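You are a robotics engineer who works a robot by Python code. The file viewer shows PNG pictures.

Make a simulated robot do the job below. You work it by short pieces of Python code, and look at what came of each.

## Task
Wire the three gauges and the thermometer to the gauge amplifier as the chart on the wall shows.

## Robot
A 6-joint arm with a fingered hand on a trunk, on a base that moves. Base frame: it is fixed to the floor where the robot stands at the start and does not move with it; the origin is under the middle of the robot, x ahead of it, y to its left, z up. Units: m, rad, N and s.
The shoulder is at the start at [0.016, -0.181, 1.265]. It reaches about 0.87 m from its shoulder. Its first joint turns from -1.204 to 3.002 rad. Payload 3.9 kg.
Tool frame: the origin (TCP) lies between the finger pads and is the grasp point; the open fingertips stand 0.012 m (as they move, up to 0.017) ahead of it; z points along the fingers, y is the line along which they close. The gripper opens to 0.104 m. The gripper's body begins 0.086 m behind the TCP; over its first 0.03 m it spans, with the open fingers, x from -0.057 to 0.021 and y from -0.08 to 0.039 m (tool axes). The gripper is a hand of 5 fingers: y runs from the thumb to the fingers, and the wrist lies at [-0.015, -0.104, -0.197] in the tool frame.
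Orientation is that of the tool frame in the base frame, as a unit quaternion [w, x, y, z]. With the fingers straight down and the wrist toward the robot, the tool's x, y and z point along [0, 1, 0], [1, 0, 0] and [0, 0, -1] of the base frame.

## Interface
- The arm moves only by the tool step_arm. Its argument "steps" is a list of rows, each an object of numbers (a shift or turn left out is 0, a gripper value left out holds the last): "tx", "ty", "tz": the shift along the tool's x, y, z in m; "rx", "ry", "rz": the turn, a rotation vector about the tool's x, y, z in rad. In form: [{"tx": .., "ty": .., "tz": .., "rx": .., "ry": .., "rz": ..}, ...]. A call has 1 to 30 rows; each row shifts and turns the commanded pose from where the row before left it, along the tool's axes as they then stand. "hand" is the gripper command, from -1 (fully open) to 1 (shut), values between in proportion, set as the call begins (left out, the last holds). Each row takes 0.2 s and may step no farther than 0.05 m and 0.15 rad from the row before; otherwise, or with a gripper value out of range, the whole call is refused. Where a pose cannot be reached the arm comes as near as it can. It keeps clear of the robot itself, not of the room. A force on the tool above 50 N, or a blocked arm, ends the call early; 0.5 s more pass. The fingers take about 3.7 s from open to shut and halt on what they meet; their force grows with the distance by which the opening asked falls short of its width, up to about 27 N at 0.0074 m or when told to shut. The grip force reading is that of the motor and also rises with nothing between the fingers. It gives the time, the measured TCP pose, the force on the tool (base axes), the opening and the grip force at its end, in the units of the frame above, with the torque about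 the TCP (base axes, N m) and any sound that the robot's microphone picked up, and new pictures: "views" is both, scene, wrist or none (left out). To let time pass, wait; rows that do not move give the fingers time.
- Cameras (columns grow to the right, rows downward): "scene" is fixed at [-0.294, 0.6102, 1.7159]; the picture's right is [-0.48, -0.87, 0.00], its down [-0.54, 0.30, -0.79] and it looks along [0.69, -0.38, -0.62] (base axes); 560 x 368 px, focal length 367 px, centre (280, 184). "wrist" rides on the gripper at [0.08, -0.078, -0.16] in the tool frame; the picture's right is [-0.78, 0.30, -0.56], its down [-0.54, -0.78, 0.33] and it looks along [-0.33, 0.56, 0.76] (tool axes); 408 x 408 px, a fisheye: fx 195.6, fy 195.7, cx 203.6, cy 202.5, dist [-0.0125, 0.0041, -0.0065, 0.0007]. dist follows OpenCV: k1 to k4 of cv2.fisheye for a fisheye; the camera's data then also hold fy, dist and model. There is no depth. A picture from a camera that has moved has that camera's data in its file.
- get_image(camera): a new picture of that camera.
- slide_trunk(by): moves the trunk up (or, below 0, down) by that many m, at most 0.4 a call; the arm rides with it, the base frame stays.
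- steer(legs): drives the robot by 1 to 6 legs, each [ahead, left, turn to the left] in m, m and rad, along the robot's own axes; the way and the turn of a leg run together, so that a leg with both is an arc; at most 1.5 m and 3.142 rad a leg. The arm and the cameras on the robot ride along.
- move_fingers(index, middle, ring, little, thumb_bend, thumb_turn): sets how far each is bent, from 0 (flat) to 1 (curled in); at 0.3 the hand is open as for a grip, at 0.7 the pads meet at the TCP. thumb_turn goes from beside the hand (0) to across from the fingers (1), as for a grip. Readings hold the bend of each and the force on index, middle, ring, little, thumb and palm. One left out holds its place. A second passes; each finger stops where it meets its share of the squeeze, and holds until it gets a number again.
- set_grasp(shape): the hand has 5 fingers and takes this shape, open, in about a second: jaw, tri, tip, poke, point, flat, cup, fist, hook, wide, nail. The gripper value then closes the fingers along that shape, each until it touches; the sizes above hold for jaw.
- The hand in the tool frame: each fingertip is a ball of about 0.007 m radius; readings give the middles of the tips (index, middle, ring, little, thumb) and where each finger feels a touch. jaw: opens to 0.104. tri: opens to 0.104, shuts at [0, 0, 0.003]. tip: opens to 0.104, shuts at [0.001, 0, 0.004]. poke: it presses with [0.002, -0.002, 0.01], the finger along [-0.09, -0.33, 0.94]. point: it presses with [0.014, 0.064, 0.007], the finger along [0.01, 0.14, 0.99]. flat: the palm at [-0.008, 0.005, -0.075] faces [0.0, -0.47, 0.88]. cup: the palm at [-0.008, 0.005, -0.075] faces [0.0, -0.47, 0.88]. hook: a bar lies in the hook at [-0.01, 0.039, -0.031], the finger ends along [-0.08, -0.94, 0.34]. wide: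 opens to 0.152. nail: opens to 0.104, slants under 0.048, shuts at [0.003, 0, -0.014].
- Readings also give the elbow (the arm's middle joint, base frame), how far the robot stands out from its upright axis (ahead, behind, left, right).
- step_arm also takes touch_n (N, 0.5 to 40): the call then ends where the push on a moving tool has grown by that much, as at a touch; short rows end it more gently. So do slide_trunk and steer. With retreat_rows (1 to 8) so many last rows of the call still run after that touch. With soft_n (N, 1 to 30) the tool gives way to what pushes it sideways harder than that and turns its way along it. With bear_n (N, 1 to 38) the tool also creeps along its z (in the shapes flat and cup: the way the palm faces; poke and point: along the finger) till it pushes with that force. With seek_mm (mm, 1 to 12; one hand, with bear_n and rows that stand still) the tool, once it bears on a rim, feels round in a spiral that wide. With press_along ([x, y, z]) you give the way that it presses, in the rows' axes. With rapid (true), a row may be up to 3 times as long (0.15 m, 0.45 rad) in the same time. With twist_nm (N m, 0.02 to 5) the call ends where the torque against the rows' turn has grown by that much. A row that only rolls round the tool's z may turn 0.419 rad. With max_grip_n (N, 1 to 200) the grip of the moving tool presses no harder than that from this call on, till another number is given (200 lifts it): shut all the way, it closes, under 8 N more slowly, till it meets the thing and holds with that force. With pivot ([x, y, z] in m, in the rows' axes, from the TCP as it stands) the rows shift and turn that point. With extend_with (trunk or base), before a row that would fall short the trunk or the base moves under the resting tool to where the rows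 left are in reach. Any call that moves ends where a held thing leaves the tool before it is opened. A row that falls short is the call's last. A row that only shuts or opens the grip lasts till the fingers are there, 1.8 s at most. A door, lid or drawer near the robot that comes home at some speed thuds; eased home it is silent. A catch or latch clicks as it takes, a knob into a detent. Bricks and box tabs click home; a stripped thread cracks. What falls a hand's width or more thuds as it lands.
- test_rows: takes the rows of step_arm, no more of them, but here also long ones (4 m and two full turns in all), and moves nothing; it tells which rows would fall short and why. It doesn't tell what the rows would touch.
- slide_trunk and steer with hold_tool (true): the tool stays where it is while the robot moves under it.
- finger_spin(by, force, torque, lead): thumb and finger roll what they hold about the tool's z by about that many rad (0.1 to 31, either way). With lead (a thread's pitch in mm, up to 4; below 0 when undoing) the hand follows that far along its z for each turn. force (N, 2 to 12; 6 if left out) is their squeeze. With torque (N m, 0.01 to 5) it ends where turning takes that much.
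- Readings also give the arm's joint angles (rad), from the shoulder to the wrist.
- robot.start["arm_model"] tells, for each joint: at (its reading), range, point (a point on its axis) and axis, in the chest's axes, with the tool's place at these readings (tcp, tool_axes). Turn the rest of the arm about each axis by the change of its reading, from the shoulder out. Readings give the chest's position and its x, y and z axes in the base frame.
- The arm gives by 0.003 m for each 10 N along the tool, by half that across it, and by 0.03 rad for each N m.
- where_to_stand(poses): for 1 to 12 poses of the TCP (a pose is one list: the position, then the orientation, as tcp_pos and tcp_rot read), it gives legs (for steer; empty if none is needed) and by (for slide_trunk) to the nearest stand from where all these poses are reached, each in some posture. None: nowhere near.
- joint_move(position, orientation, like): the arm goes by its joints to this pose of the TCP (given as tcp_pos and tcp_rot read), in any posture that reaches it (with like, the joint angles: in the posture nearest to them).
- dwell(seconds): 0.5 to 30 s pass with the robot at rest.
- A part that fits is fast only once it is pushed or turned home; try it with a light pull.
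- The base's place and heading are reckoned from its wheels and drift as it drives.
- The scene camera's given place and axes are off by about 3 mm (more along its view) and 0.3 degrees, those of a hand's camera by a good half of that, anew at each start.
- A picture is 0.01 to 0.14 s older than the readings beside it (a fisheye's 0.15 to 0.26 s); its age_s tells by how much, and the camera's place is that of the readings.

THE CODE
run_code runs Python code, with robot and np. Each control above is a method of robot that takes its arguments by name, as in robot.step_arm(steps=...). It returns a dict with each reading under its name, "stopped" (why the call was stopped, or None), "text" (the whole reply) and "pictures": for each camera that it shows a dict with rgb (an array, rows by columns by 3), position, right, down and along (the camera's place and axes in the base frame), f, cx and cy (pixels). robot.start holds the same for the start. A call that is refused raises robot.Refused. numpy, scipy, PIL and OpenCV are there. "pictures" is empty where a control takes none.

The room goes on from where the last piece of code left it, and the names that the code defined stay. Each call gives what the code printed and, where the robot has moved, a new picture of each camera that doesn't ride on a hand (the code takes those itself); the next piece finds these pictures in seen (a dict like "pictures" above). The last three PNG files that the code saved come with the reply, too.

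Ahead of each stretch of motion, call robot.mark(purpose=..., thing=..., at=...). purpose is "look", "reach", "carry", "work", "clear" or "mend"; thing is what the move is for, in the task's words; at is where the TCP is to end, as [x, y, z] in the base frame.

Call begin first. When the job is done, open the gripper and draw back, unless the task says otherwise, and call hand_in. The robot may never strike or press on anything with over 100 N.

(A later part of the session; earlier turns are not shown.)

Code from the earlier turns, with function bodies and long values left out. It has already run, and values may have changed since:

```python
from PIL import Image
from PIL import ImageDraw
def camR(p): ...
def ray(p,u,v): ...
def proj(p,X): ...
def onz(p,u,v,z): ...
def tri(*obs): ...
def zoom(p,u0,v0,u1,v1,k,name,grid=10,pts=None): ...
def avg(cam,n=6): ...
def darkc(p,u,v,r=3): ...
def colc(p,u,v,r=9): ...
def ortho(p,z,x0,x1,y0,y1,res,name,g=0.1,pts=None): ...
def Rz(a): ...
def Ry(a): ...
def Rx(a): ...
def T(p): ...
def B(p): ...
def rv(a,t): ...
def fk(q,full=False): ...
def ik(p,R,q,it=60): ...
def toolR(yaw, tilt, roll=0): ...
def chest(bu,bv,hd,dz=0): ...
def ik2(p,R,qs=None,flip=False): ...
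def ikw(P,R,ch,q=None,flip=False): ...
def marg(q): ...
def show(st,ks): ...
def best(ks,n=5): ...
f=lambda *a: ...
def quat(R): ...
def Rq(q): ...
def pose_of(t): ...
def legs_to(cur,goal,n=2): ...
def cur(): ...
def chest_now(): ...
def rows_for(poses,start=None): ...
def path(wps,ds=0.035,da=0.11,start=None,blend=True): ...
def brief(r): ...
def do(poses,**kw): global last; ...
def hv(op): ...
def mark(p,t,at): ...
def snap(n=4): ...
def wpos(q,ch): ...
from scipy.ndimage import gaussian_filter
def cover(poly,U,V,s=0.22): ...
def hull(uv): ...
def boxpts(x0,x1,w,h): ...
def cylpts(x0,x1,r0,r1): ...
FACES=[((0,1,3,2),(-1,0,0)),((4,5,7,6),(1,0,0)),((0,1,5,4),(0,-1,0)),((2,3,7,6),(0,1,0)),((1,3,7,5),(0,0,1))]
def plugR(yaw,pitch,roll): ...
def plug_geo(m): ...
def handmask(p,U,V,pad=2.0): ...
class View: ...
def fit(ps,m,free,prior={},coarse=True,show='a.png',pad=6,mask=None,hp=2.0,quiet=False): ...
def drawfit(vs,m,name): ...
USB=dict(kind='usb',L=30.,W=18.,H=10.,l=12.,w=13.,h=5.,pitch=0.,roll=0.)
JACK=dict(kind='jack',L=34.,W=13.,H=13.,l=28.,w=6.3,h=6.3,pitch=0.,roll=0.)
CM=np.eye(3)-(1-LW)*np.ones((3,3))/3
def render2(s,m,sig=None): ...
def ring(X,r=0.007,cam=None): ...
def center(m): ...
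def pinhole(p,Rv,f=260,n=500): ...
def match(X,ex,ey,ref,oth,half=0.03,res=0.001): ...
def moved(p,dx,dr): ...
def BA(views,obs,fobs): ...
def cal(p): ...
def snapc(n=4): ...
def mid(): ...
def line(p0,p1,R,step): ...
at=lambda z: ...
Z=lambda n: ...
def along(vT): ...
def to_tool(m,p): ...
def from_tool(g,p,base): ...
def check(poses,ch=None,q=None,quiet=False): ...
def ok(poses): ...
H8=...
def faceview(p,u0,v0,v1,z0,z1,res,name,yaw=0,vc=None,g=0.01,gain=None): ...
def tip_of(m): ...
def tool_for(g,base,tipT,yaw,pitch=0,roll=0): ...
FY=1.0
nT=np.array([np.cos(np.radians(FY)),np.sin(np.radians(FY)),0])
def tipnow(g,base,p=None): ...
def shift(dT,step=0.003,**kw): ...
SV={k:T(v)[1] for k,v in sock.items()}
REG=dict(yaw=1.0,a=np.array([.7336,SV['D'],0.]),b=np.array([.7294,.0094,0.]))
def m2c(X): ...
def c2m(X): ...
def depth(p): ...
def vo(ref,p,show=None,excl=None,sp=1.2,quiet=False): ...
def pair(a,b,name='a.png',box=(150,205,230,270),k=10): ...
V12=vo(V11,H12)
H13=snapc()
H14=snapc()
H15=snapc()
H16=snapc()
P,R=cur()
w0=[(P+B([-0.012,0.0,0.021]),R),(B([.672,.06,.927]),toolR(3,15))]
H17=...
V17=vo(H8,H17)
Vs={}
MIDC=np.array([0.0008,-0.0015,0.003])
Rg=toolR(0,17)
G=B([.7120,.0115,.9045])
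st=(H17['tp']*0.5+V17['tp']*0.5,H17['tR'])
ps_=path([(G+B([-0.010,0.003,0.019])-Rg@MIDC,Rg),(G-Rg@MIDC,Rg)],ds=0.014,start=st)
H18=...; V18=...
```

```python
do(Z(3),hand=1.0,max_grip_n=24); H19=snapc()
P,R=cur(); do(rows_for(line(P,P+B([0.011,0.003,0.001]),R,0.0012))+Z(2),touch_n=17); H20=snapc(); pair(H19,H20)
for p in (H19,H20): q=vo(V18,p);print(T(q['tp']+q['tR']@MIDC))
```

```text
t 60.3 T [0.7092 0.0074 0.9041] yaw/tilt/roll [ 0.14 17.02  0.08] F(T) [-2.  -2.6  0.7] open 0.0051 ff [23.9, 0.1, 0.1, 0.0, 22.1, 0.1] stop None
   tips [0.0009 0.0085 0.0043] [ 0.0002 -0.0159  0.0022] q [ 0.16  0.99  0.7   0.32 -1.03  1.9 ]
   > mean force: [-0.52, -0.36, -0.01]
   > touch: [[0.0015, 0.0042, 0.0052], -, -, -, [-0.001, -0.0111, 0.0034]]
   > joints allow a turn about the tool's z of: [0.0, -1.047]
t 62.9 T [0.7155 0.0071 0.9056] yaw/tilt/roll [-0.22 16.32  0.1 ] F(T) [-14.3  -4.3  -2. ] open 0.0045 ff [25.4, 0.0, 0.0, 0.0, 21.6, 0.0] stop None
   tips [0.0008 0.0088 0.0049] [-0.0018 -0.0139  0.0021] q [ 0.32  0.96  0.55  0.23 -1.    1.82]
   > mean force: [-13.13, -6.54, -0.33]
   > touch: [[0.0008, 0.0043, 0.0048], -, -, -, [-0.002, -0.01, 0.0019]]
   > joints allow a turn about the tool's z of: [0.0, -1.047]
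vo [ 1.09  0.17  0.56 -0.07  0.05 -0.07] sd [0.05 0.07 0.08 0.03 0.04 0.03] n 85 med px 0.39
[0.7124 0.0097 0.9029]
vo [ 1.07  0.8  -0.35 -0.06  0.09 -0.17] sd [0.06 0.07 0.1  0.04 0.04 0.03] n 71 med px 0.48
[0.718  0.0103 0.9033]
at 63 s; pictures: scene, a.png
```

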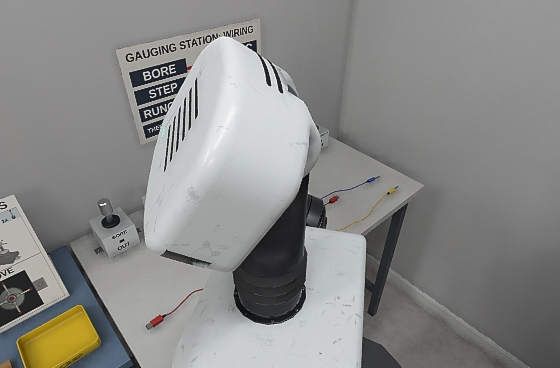

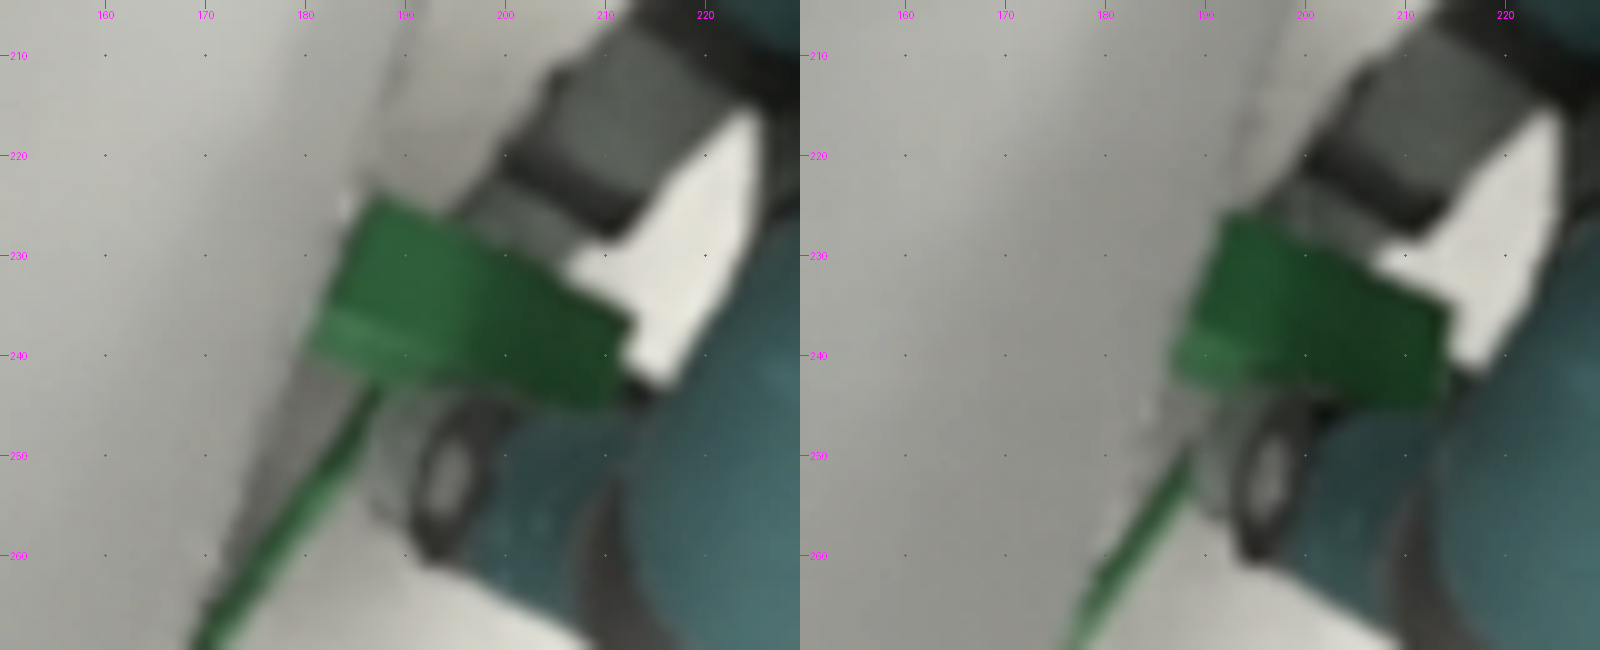

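```python
P,R=cur(); do(rows_for(line(P,P+B([-0.005,-0.0025,0]),R,0.002)))
mark('clear','green lead',P+B([-.03,0,.03]))
do(Z(2),hand=hv(0.028)); H21=snapc(); pair(H18,H21)
q=vo(V18,H21);print(T(q['tp']+q['tR']@MIDC))
for p in (V18,q): fit([p],dict(USB,u=728,v=12,z=904.5,yaw=-3),['u','v','yaw','pitch','roll'],prior={'pitch':3,'roll':3},show=None,coarse=False,mask=lambda u,v:u>194-(v-225)*0.3)
```

```text
t 63.8 T [0.7136 0.0076 0.9049] yaw/tilt/roll [-0.11 16.67  0.16] F(T) [-8.2 -1.9 -1.7] open 0.0043 ff [24.7, 0.1, 0.0, 0.1, 22.3, 0.0] stop None
   tips [0.0008 0.0088 0.0049] [-0.0007 -0.0149  0.0018] q [ 0.26  0.97  0.61  0.26 -1.01  1.85]
   > touch: [[0.0013, 0.0051, 0.0051], -, -, -, [-0.0009, -0.0096, 0.0025]]
   > joints allow a turn about the tool's z of: [0.0, -1.047]
t 66.6 T [0.7139 0.0074 0.9046] yaw/tilt/roll [-0.22 16.21  0.11] F(T) [-0.1 -0.1  1. ] open 0.0283 ff [0.0, 0.1, 0.0, 0.0, 0.0, 0.0] stop None
   tips [0.0009 0.022  0.0046] [ 0.0001 -0.0217  0.0032] q [ 0.25  0.97  0.61  0.27 -1.02  1.85]
   > mean force: [-0.58, -0.53, 0.11]
   > joints allow a turn about the tool's z of: [0.0, -1.047]
vo [ 0.11  0.39  0.66 -0.06  0.12 -0.09] sd [0.06 0.07 0.09 0.03 0.04 0.03] n 80 med px 0.58
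[0.7161 0.0099 0.9028]
{'u': '728.24±0.26', 'v': '10.59±0.56', 'yaw': '-7.99±1.55', 'pitch': '-1.49±2.60', 'roll': '1.15±2.83'} rms 4.8
{'u': '731.73±0.32', 'v': '10.27±0.54', 'yaw': '-0.45±1.50', 'pitch': '-0.39±2.66', 'roll': '1.37±2.75'} rms 4.9
at 67 s; pictures: scene, a.png
```

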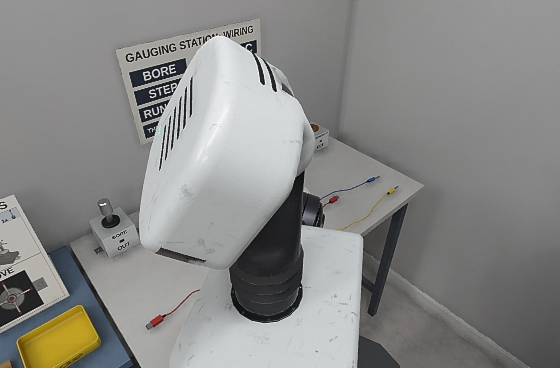

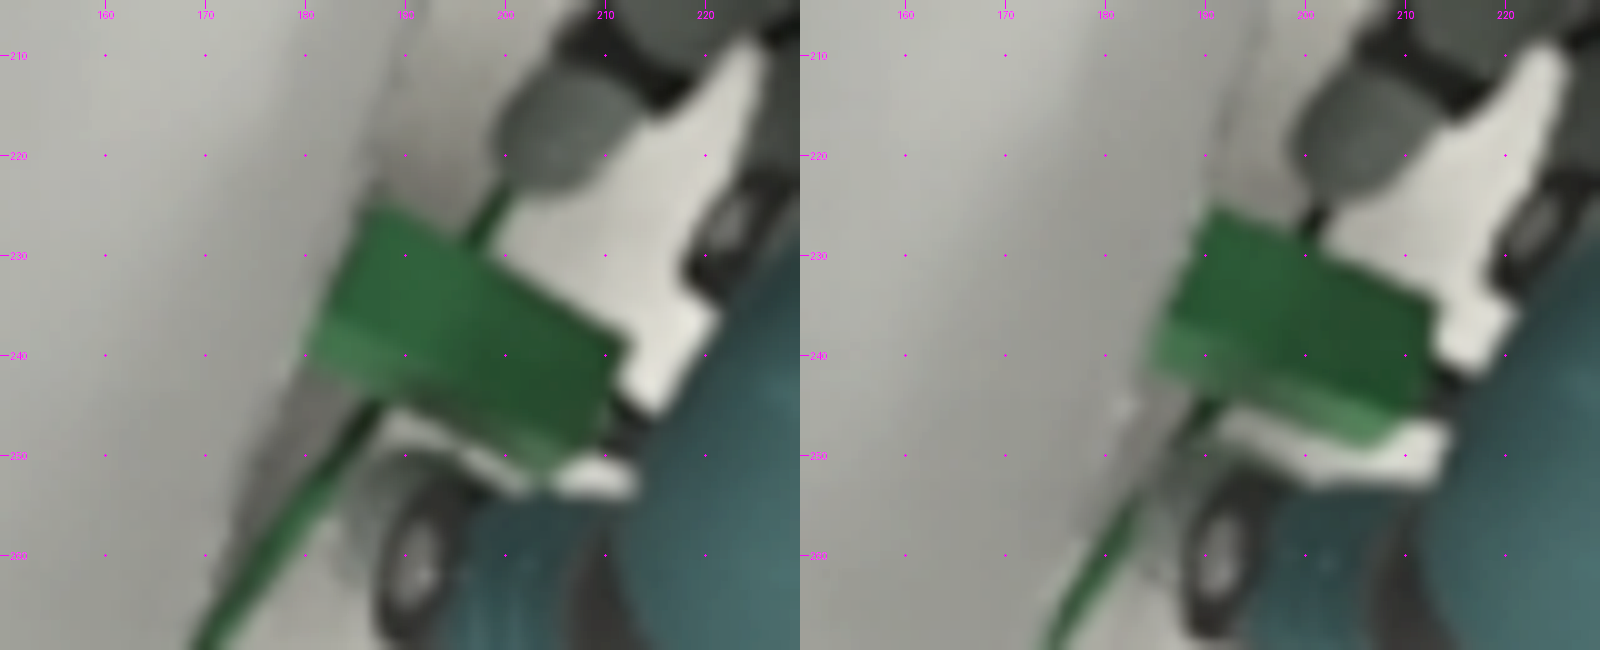

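```python
P,R=cur()
w0=[(P+B([-0.012,0.0,0.024]),R),(B([.674,.06,.927]),toolR(3,15))]
ps_=path(w0,ds=0.018)
if ok(ps_):
    do(ps_); H22=snapc(4); pair(H17,H22,box=(140,160,205,220),k=12)
    mark('reach','blue lead',B([.564,.354,.872]))
    ps_=path([(B(a),toolR(y,t)) for a,y,t in [([.655,.28,.92],25,12),([.60,.352,.905],60,7),([.566,.354,.897],80,7)]],ds=0.04,da=0.12)
    if ok(ps_):
        do(ps_); H23=snapc()
        mb=fit([H23],dict(JACK,u=567,v=368.5,z=866.5,yaw=80),['u','v','yaw','L','W','H','l','w'],prior={'H':2,'L':2,'l':2,'w':1},show='b.png')
        zoom(H23,130,170,270,310,8,'c.png')
```

```text
err 0.0001 min [-0.39  0.97  0.56  0.26 -1.16  1.82] max [ 0.29  1.22  1.25  0.6  -1.    2.26] end [-0.39  1.22  1.25  0.6  -1.16  2.26] step 0.17
every row is in reach
t 69.2 T [0.676  0.0615 0.929 ] yaw/tilt/roll [ 2.95 15.64 -0.15] F(T) [ 0.7  0.7 -0.5] open 0.0282 ff [0.0, 0.1, 0.0, 0.0, 0.0, 0.0] stop None
   tips [0.0001 0.0209 0.0041] [ 0.0001 -0.0217  0.0032] q [-0.46  1.27  1.3   0.63 -1.15  2.33]
   > joints allow a turn about the tool's z of: [0.873, 0.0]
err 0.0001 min [-0.68  0.83  1.31  0.13 -1.5   1.58] max [-0.14  1.23  1.97  0.59 -0.91  2.31] end [-0.68  1.12  1.97  0.15 -0.91  1.68] step 0.12
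every row is in reach
t 73.0 T [0.5631 0.3529 0.8972] yaw/tilt/roll [80.02  7.22 -0.08] F(T) [-0.2 -0.5  0. ] open 0.0277 ff [0.0, 0.0, 0.0, 0.0, 0.0, 0.0] stop None
   tips [0.0001 0.0209 0.0041] [ 0.0001 -0.0217  0.0032] q [-0.73  1.17  2.    0.12 -0.9   1.76]
   > joints allow a turn about the tool's z of: [1.222, 0.0]
{'u': '567.71±0.16', 'v': '365.51±0.27', 'yaw': '79.90±0.44', 'L': '29.53±0.42', 'W': '10.21±0.73', 'H': '7.30±1.38', 'l': '28.20±1.54', 'w': '3.31±0.60'} rms 4.9
at 73 s; pictures: scene, a.png, b.png, c.png
```

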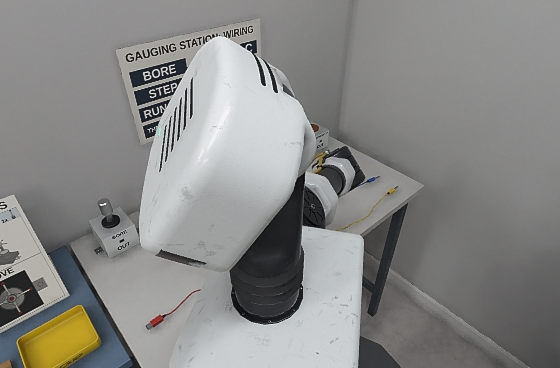

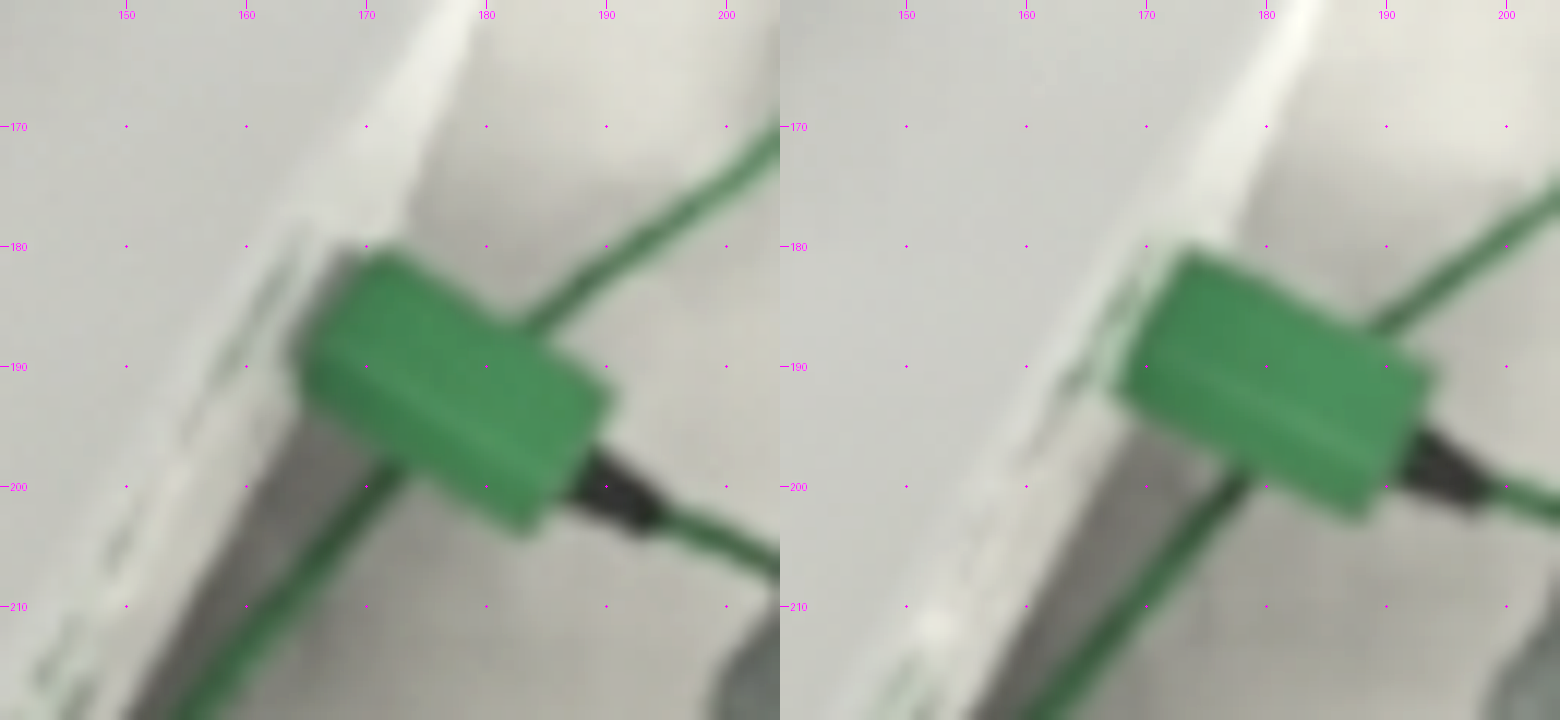

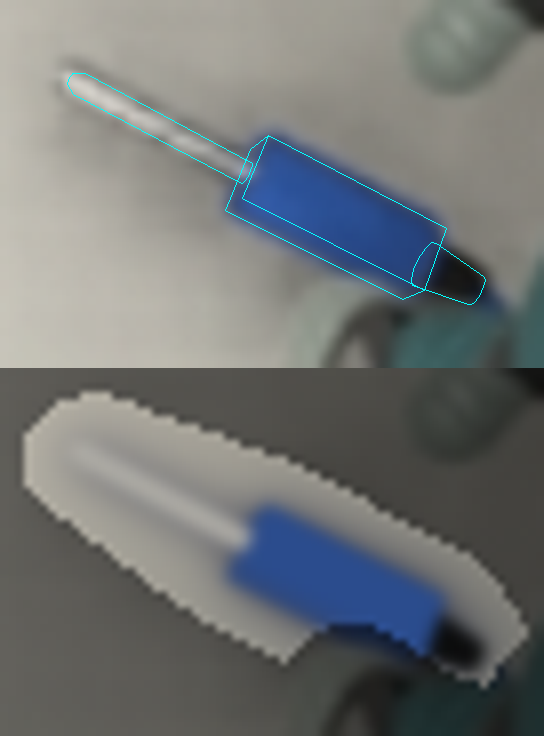

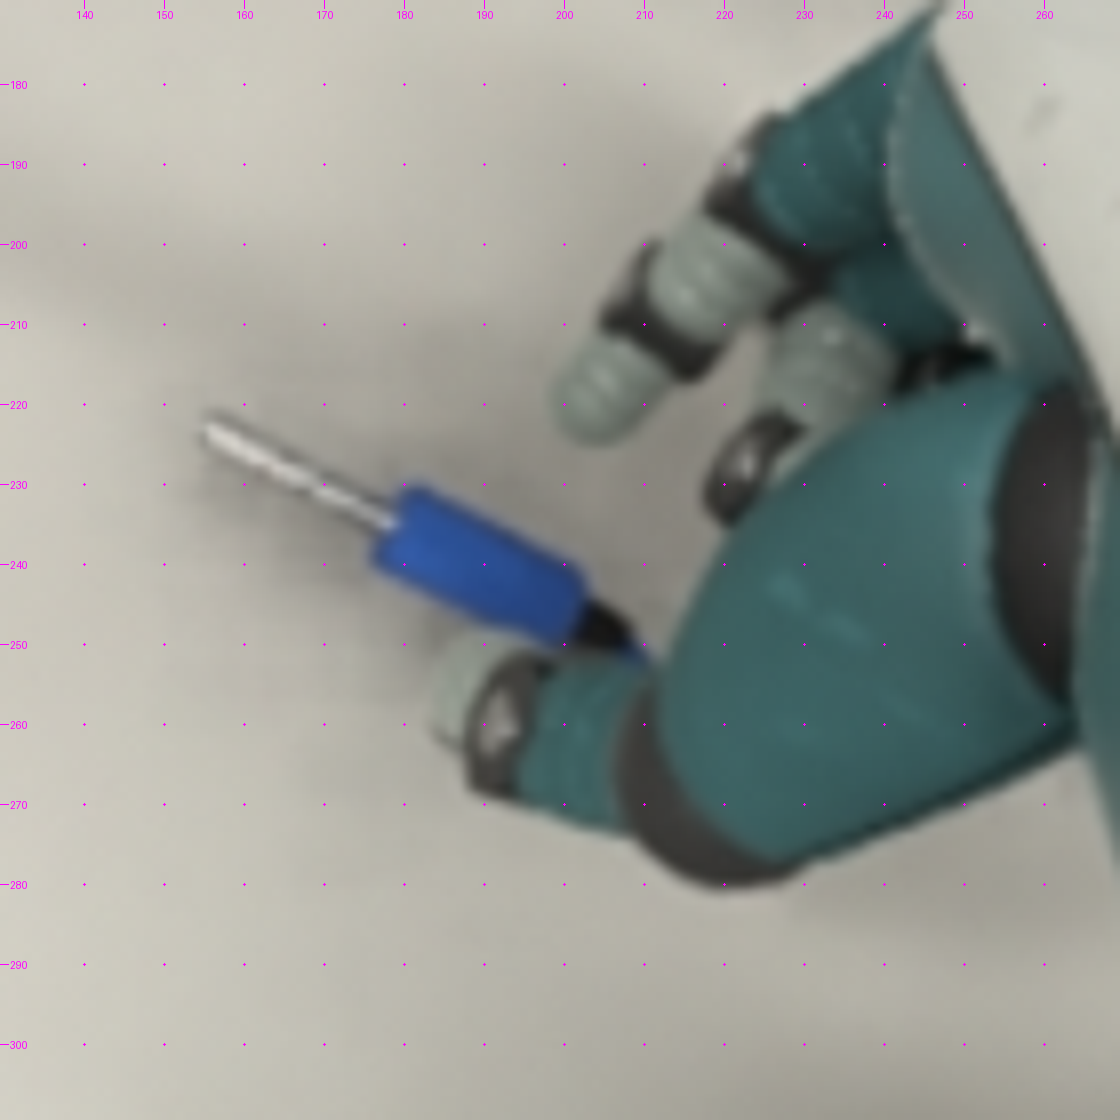

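```python
def jack_geo(m):
    R=plugR(m['yaw'],m['pitch'],m['roll']);o=B([m['u'],m['v'],m['z']])/1000; f=lambda X:o+X@R.T/1000
    return f(cylpts(-m['L'],0,m['W']/2,m['W']/2)),f(cylpts(-m['L']+1,-1,m['W']/4,m['W']/4)),f(cylpts(0,m['l']-1,m['w']/4,m['w']/4))
def render3(s,m,sig=None):
    if m['kind']=='usb': return render2(s,m,sig)
    p=s.p;R,o,b,t,tl=plug_geo(m); cy,ci,ti=jack_geo(m); cv_=lambda X:cover(hull(proj(p,X)),s.U,s.V)
    ct,cl,cb=cv_(t),cv_(tl),cv_(cy); vis=lambda i:(R@FACES[i][1])@(p['position']-b[FACES[i][0][0]])>0
    if vis(1): cb=cb*(1-ct)
    else: ct=ct*(1-cb)
    if vis(0): cb=cb*(1-cl)
    else: cl=cl*(1-cb)
    def bl(a):
        a=gaussian_filter(a,2*(sig or s.sig),mode='nearest'); return a.reshape(a.shape[0]//2,2,-1,2).mean((1,3))
    F=[bl(x) for x in (cb,np.minimum(cv_(ti),ct),ct,cl)]; bg=1-F[0]-F[2]-F[3]; sh=gaussian_filter(1-bg,3.0)
    A=np.stack(F+[bg*q for q in s.poly]+[bg*sh,bg*s.poly[1]**2,bg*s.poly[2]**2,bg*s.poly[1]*s.poly[2],F[0]*s.poly[1]],-1)
    img=s.img if sig is None else gaussian_filter(s.img,(np.sqrt(sig**2-s.sig**2),)*2+(0,))
    reg=np.zeros((1,A.shape[-1]));reg[0,3]=.5
    c=np.linalg.lstsq(np.r_[A[s.ok],reg],np.r_[img[s.ok],[[15,15,15]]],rcond=None)[0]
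    s.pred=A@c; return ((s.pred-img)[s.ok]@CM).ravel()
View.render=render3
_drawfit=drawfit
def drawfit(vs,m,name):
    if m['kind']=='usb': return _drawfit(vs,m,name)
    ims=[]
    for v in vs:
        v.render(m);k=max(6,int(760/max(v.img.shape[:2])));im=zoom(v.p,*v.box,k,None,grid=0);d=ImageDraw.Draw(im);R,o,b,t,tl=plug_geo(m)
        for X in (jack_geo(m)[0],t,tl): d.polygon([tuple(q) for q in (hull(proj(v.p,X))-np.array(v.box[:2])+.5)*k],outline=(0,255,255))
        im2=zoom(v.p,*v.box,k,None,grid=10)
        o=Image.new('RGB',(im.width,im.height*2));o.paste(im,(0,0));o.paste(im2,(0,im.height));ims.append(o)
    o=Image.new('RGB',(sum(i.width for i in ims),max(i.height for i in ims)));x=0
    for i in ims:o.paste(i,(x,0));x+=i.width
    o.save(name)
JACK.update(L=29.5,W=12,H=12,l=29.5,w=6)
mb=fit([H23],dict(JACK,u=567.5,v=365.5,z=867.3,yaw=80),['u','v','yaw','L','W','l','w'],prior={'L':2,'l':2,'w':1},coarse=False,show='b.png')
def descend(m,p,tilt,back=0.0145,flip=False,zt=0.8755):
    R,o,*_=plug_geo(m); c=T(o-R[:,0]*back); Rg=toolR(m['yaw']+(180 if flip else 0),tilt); at=lambda z:B([c[0],c[1],z])-Rg@MIDC
    st=(p['tp'],p['tR']); ps_=path([(at(zt),Rg)],ds=0.007,da=0.06,start=st)
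    if not ok(ps_+[(at(0.868),Rg)]): raise RuntimeError('reach')
    do(rows_for(ps_+line(at(zt),at(0.865),Rg,0.001),st),touch_n=3)
descend(mb,H23,7)
H24=snapc(); print('ball z',T(H24['tp']+H24['tR']@H24['ft'][0]),T(H24['tp']+H24['tR']@H24['ft'][4]))
mb2=fit([H24],mb,['u','v','yaw'],coarse=False); g=to_tool(mb2,H24); print('centre in tool',g[0]-g[1][:,0]*0.0145,g[1][:,0])
```

```text
{'u': '567.41±0.10', 'v': '365.34±0.24', 'yaw': '80.39±0.30', 'L': '28.98±0.35', 'W': '12.28±0.33', 'l': '30.51±0.82', 'w': '3.90±0.60'} rms 4.0
err 0.0001 min [-0.72  0.95  1.9   0.13 -0.9   1.5 ] max [-0.58  1.16  1.98  0.14 -0.88  1.75] end [-0.58  0.95  1.9   0.13 -0.9   1.5 ] step 0.08
every row is in reach
t 76.8 T [0.5669 0.3502 0.8725] yaw/tilt/roll [80.51  7.14 -0.03] F(T) [1.  0.3 1. ] open 0.0277 ff [0.0, 0.1, 0.1, 0.0, 1.5, 0.0] stop stopped in row 16: the force on the tool changed by as much as was asked; the commanded pose now lies on the row's line, as far along as the tool got
   tips [0.0001 0.0209 0.0041] [ 0.0001 -0.0217  0.0032] q [-0.59  0.95  1.92  0.13 -0.91  1.5 ]
   > touch: [-, -, -, -, [-0.0063, -0.024, 0.0113]]
   > joints allow a turn about the tool's z of: [1.396, -0.698]
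   > stopped in row 16: the force on the tool changed by as much as was asked; the commanded pose now lies on the row's line, as far along as the tool got
ball z [0.5875 0.3475 0.8688] [0.5455 0.3544 0.8697]
{'u': '567.95±0.07', 'v': '365.87±0.15', 'yaw': '80.96±0.25'} rms 4.1
centre in tool [ 0.0003 -0.0014  0.0057] [ 0.9922 -0.0078  0.1243]
at 77 s; pictures: scene, b.png, a.png
```

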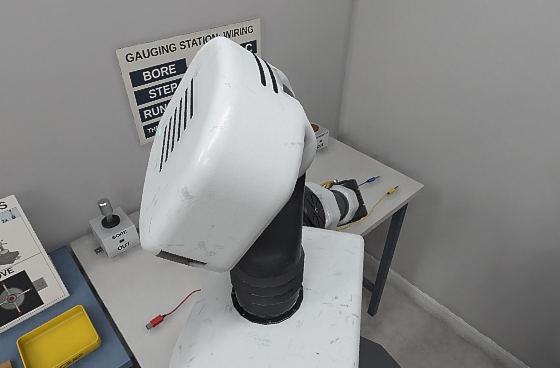

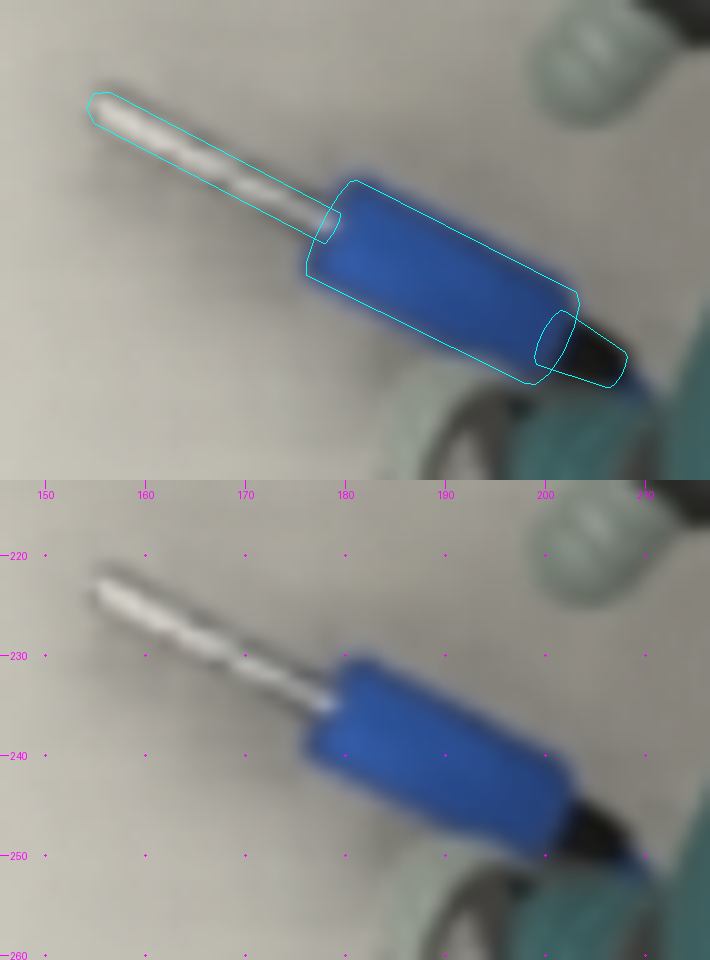

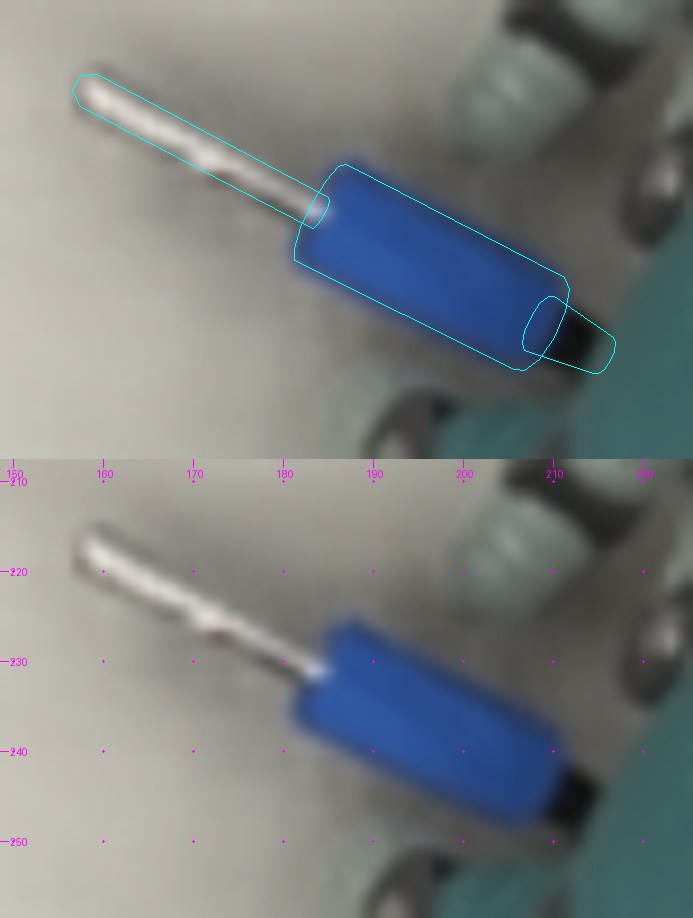

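```python
do(Z(5),hand=1.0,bear_n=4,press_along=along([0,0,-1]),max_grip_n=15)
H25=snapc(); JACK.update(L=29.2,W=12.3,H=12.3,l=30.3,w=5)
m25=fit([H25],dict(mb2,**JACK,z=866.6) if False else {**mb2,**JACK,'z':866.6},['u','v','z','yaw','pitch'],prior={'z':.5,'pitch':2},coarse=False,show=None); g25=to_tool(m25,H25)
mark('carry','blue lead',B([.71,.353,.909]))
p,R=cur(); ps_=path([(p+B([.002,0,.012]),R),(B([.585,.352,.90]),toolR(62,7))],ds=0.008,da=0.08)
if ok(ps_):
    do(ps_); H26=snapc(); m=from_tool(g25,H26,JACK); print({k:round(float(m[k]),1) for k in('u','v','z','yaw','pitch')})
    m26=fit([H26],m,['u','v','z','yaw','pitch'],prior={'z':1,'pitch':8},show='b.png'); pair(H25,H26,box=(145,200,225,265))
```

```text
t 79.2 T [0.5684 0.3509 0.8715] yaw/tilt/roll [80.5   6.9   0.06] F(T) [-1.  -0.5  5.9] open 0.009 ff [16.2, 0.0, 0.1, 0.1, 16.0, 0.0] stop None
   tips [0.0012 0.0097 0.0041] [-0.0001 -0.0136  0.003 ] q [-0.57  0.94  1.91  0.13 -0.92  1.48]
   > mean force: [-0.56, -0.17, 3.98]
   > touch: [[0.0016, 0.006, 0.0055], -, -, -, [0.0, -0.0081, 0.0041]]
   > joints allow a turn about the tool's z of: [1.396, -0.698]
{'u': '568.49±0.22', 'v': '366.37±0.24', 'z': '866.50±0.49', 'yaw': '84.44±0.78', 'pitch': '0.00±1.56'} rms 4.6
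err 0.0000 min [-0.6   0.85  1.91  0.12 -1.26  1.49] max [-0.4   1.    1.94  0.16 -0.91  1.61] end [-0.4   0.85  1.94  0.12 -1.26  1.61] step 0.08
every row is in reach
t 82.1 T [0.5871 0.3507 0.896 ] yaw/tilt/roll [62.1   6.84  0.27] F(T) [-1.   0.2 -0.2] open 0.009 ff [13.3, 0.0, 0.1, 0.0, 13.5, 0.0] stop None
   tips [0.0012 0.0097 0.0041] [ 0.0004 -0.0129  0.0032] q [-0.39  0.83  1.94  0.11 -1.27  1.59]
   > touch: [[0.0009, 0.0062, 0.0053], -, -, -, [0.0008, -0.008, 0.0041]]
   > joints allow a turn about the tool's z of: [1.047, -0.524]
{'u': 591.7, 'v': 365.1, 'z': 891.5, 'yaw': 65.9, 'pitch': -0.1}
{'u': '592.04±0.29', 'v': '365.46±0.44', 'z': '891.37±0.94', 'yaw': '65.04±1.14', 'pitch': '1.86±2.39'} rms 4.1
at 82 s; pictures: scene, b.png, a.png
```

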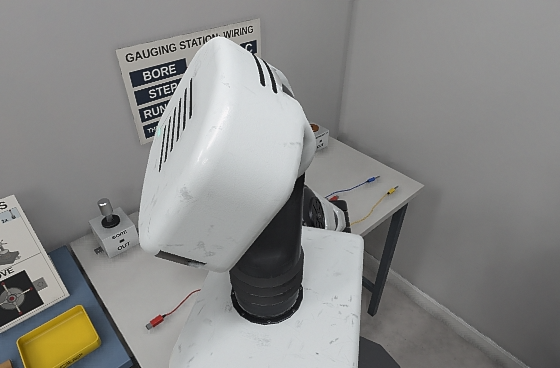

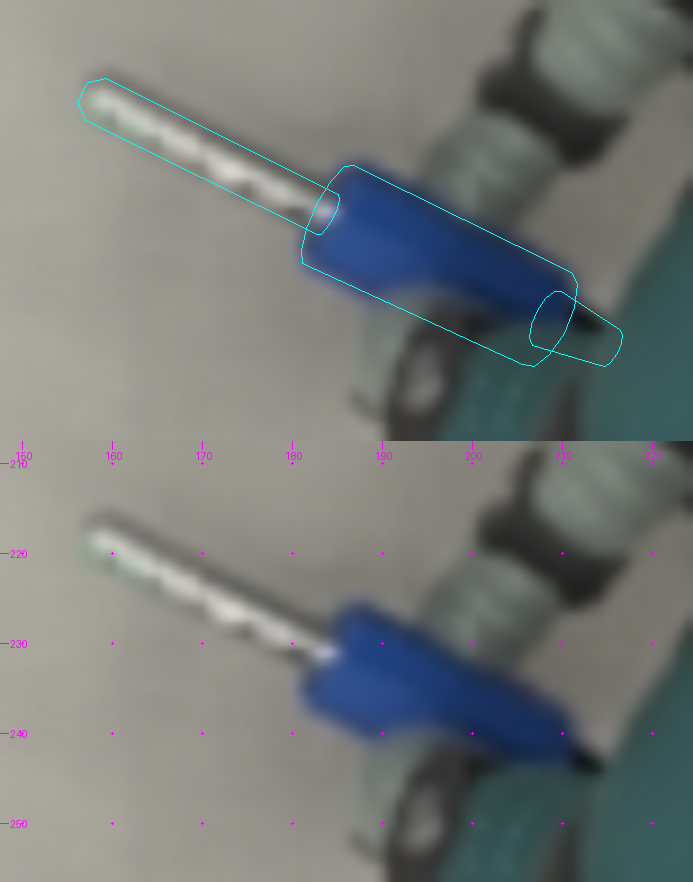

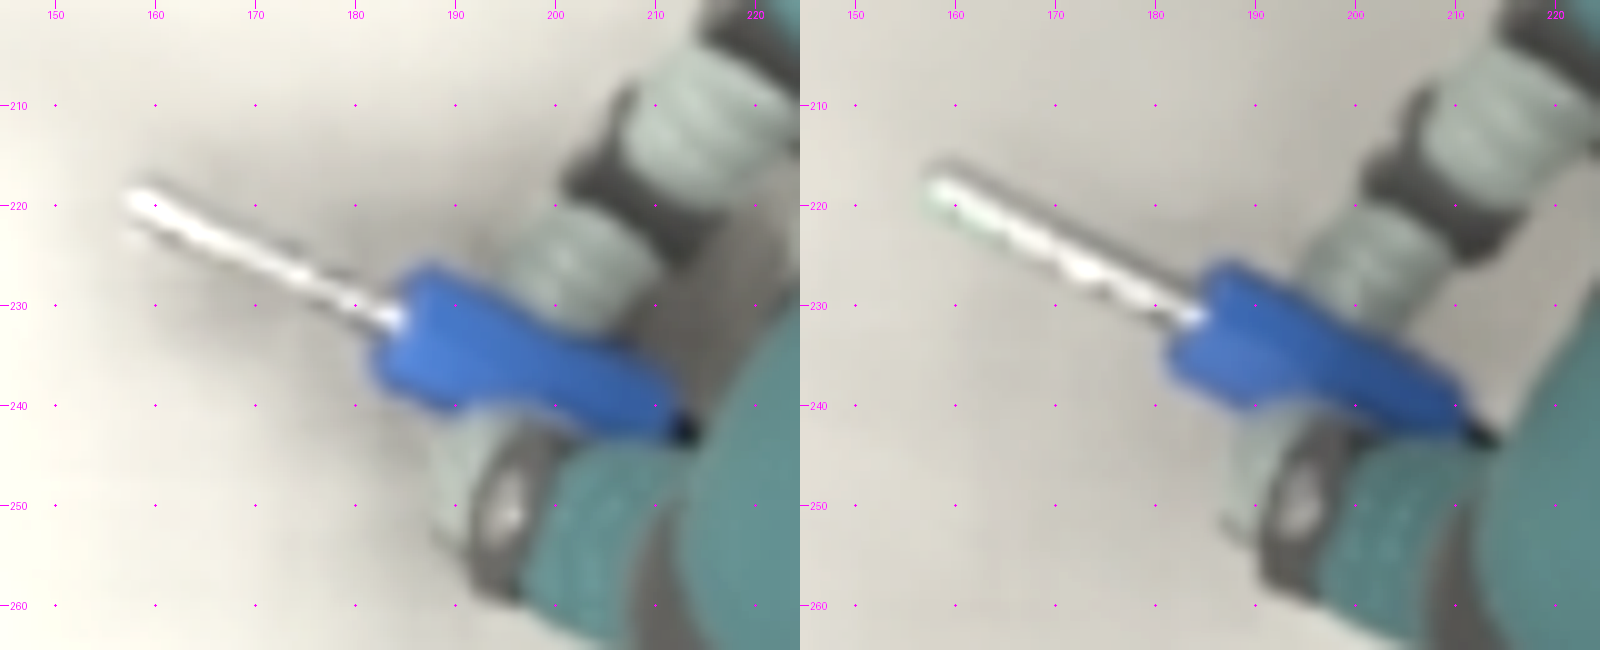

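```python
g26=to_tool(m26,H26); SS=m2c([.7336,SV['STEP'],.9045]);print(SS)
ps_=path([tool_for(g26,JACK,SS-0.05*nT,FY)],ds=0.02,da=0.11)
if ok(ps_+[tool_for(g26,JACK,SS+d*nT,FY) for d in (-.02,0,.035)]):
    do(ps_,hand=1.0,max_grip_n=22); H27=snapc(6); m=from_tool(g26,H27,JACK); print({k:round(float(m[k]),1) for k in('u','v','z','yaw','pitch')})
    m27=fit([H27],m,['u','v','z','yaw','pitch'],prior={'z':1,'pitch':8},show='b.png'); pair(H26,H27,box=(145,200,225,265))
    zoom(H27,60,130,230,290,7,'c.png',pts=[proj(H27,B(SS))])
```

```text
[0.7234 0.3543 0.9045]
err 0.0000 min [-0.36  0.44  0.82 -0.28 -1.95  1.59] max [ 0.64  0.81  1.9   0.11 -1.28  2.04] end [ 0.64  0.44  0.82 -0.28 -1.68  1.97] step 0.27
every row is in reach
t 85.9 T [0.6259 0.3526 0.9123] yaw/tilt/roll [-1.82  5.4  -0.04] F(T) [ 0.1  0.5 -0.5] open 0.0072 ff [19.5, 0.0, 0.0, 0.0, 19.9, 0.0] stop None
   tips [0.0022 0.01   0.0041] [ 0.0009 -0.012   0.003 ] q [ 0.27  0.46  1.42 -0.17 -1.97  2.04]
   > touch: [[0.002, 0.006, 0.0051], -, -, -, [0.0011, -0.0067, 0.0031]]
   > joints allow a turn about the tool's z of: [0.0, -2.967]
{'u': 641.6, 'v': 354.1, 'z': 906.3, 'yaw': 1.1, 'pitch': 0.4}
{'u': '641.80±0.36', 'v': '353.57±0.43', 'z': '906.59±0.93', 'yaw': '2.53±0.99', 'pitch': '4.60±1.98'} rms 5.1
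at 86 s; pictures: scene, b.png, a.png, c.png
```

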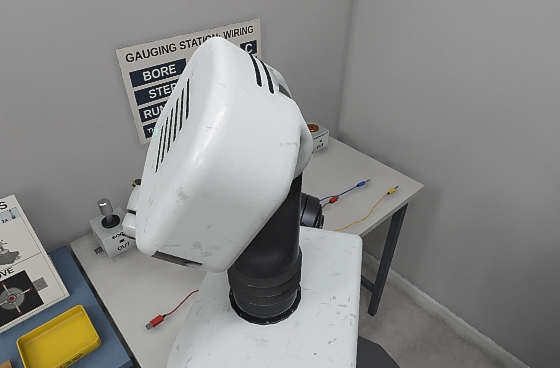

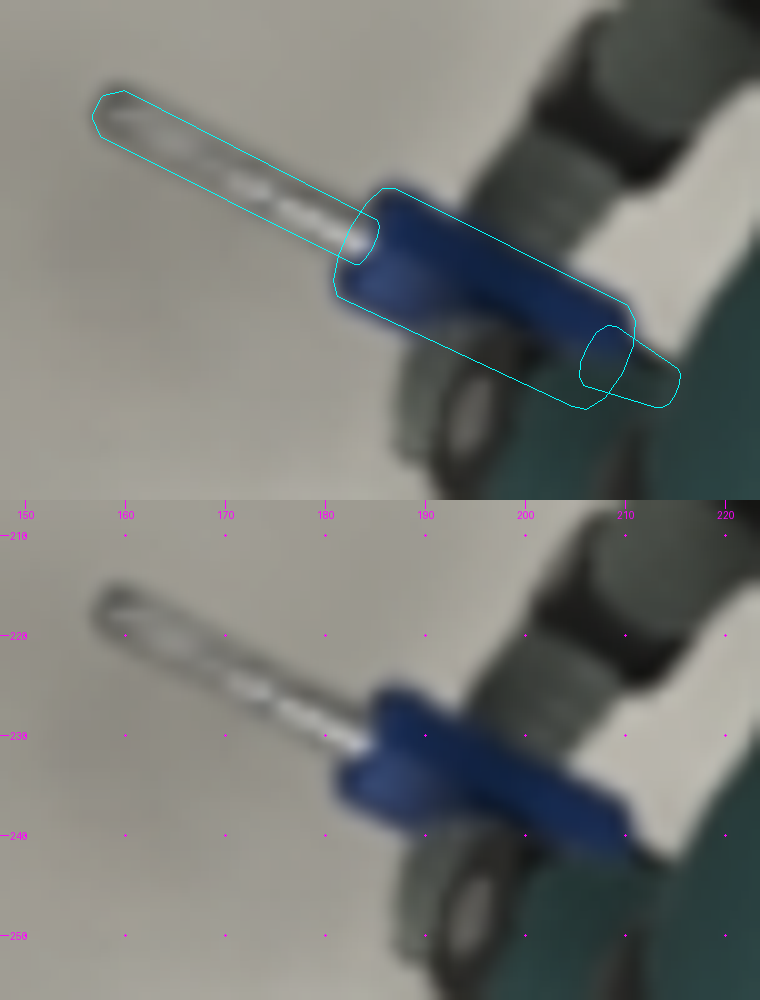

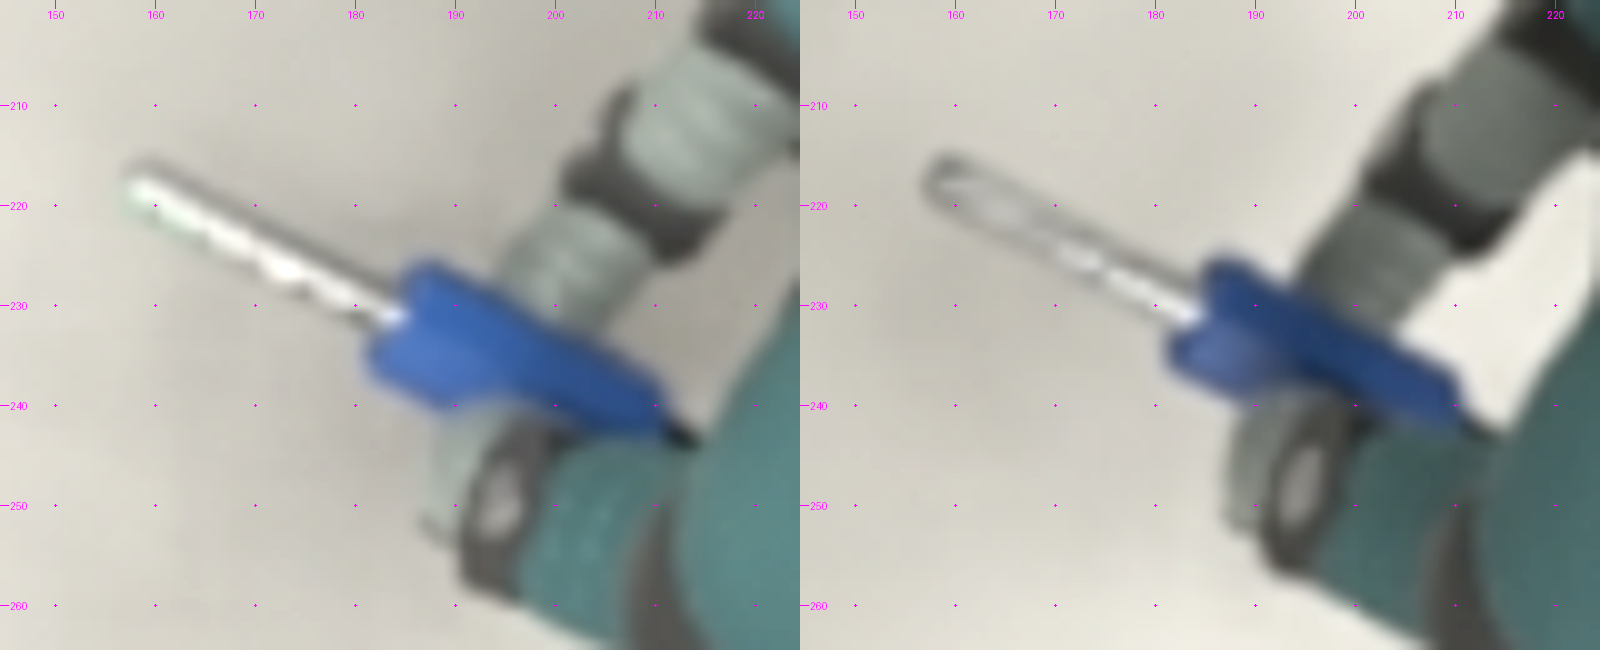

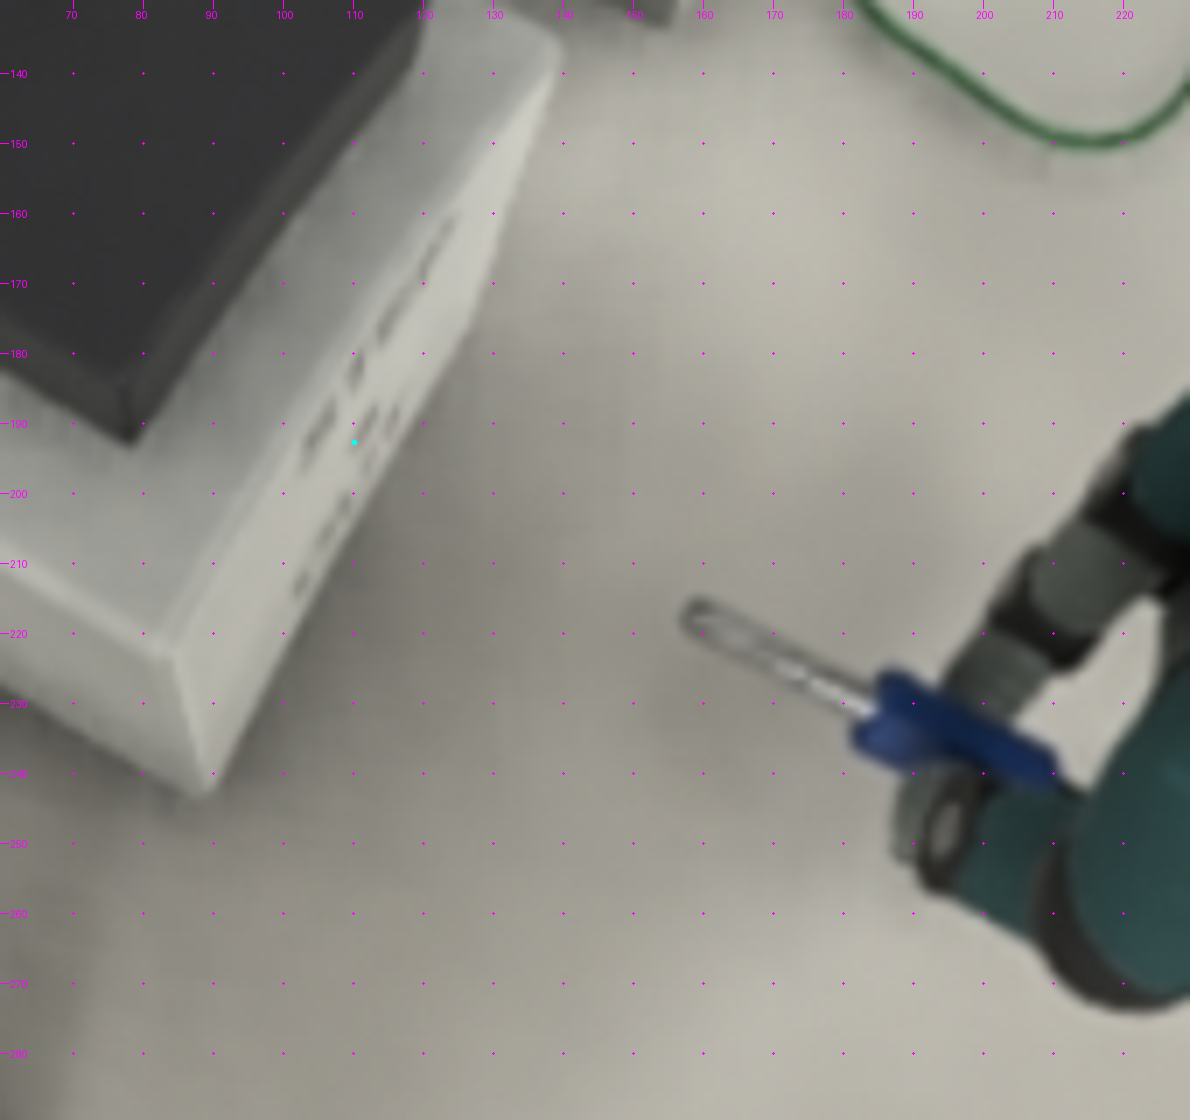

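```python
m=from_tool(g25,H27,JACK); m['pitch']+=0.7
m27=fit([H27],m,['u','v','z','yaw','pitch'],prior={'z':.5,'pitch':1},show=None); g27=to_tool(m27,H27)
SS=T(onz(H27,111.3,190.7,0.9045)); print(SS,T(tip_of(m27)))
print([T(onz(H27,*a)) for a in((84.5,222.5,.9365),(139.5,137,.9365),(89,243.5,.8605),(127,175.5,.8605))])
REG.update(a=np.array([.7336,SV['STEP'],0]),b=SS*[1,1,0])
def goto(p,tgt,ds=0.012,da=0.03,**kw):
    st=(p['tp'],p['tR']); return do(rows_for(path([tgt],ds=ds,da=da,start=st),st),**kw)
goto(H27,tool_for(g27,JACK,SS-0.006*nT,FY))
H28=snapc(6); V28=vo(H27,H28,'w.png'); print(tipnow(g27,JACK,H28),tipnow(g27,JACK,V28)); pair(H27,H28,box=(135,195,215,265))
```

```text
{'u': '641.99±0.26', 'v': '353.47±0.25', 'z': '906.31±0.48', 'yaw': '0.34±0.55', 'pitch': '0.06±0.93'} rms 5.2
[0.7235 0.3519 0.9045] [0.6723 0.3537 0.9063]
[array([0.7233, 0.3991, 0.9365]), array([0.7252, 0.3037, 0.9365]), array([0.7238, 0.4003, 0.8605]), array([0.7247, 0.3028, 0.8605])]
t 87.6 T [0.6713 0.3486 0.9104] yaw/tilt/roll [-1.34  5.28 -0.17] F(T) [ 0.1 -0.4 -0.6] open 0.0072 ff [19.4, 0.1, 0.1, 0.1, 19.8, 0.1] stop None
   tips [0.0022 0.01   0.0041] [ 0.0009 -0.012   0.003 ] q [ 0.42  0.46  1.18 -0.22 -1.85  1.99]
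   > touch: [[0.0014, 0.0064, 0.0044], -, -, -, [0.0009, -0.0071, 0.0043]]
   > joints allow a turn about the tool's z of: [0.873, -3.84]
vo [-0.79 -0.69 -0.45 -0.05  0.13  0.05] sd [0.19 0.11 0.21 0.04 0.06 0.03] n 46 med px 0.59
[0.7177 0.3515 0.9052] [0.7169 0.3508 0.9047]
at 88 s; pictures: scene, w.png, a.png
```

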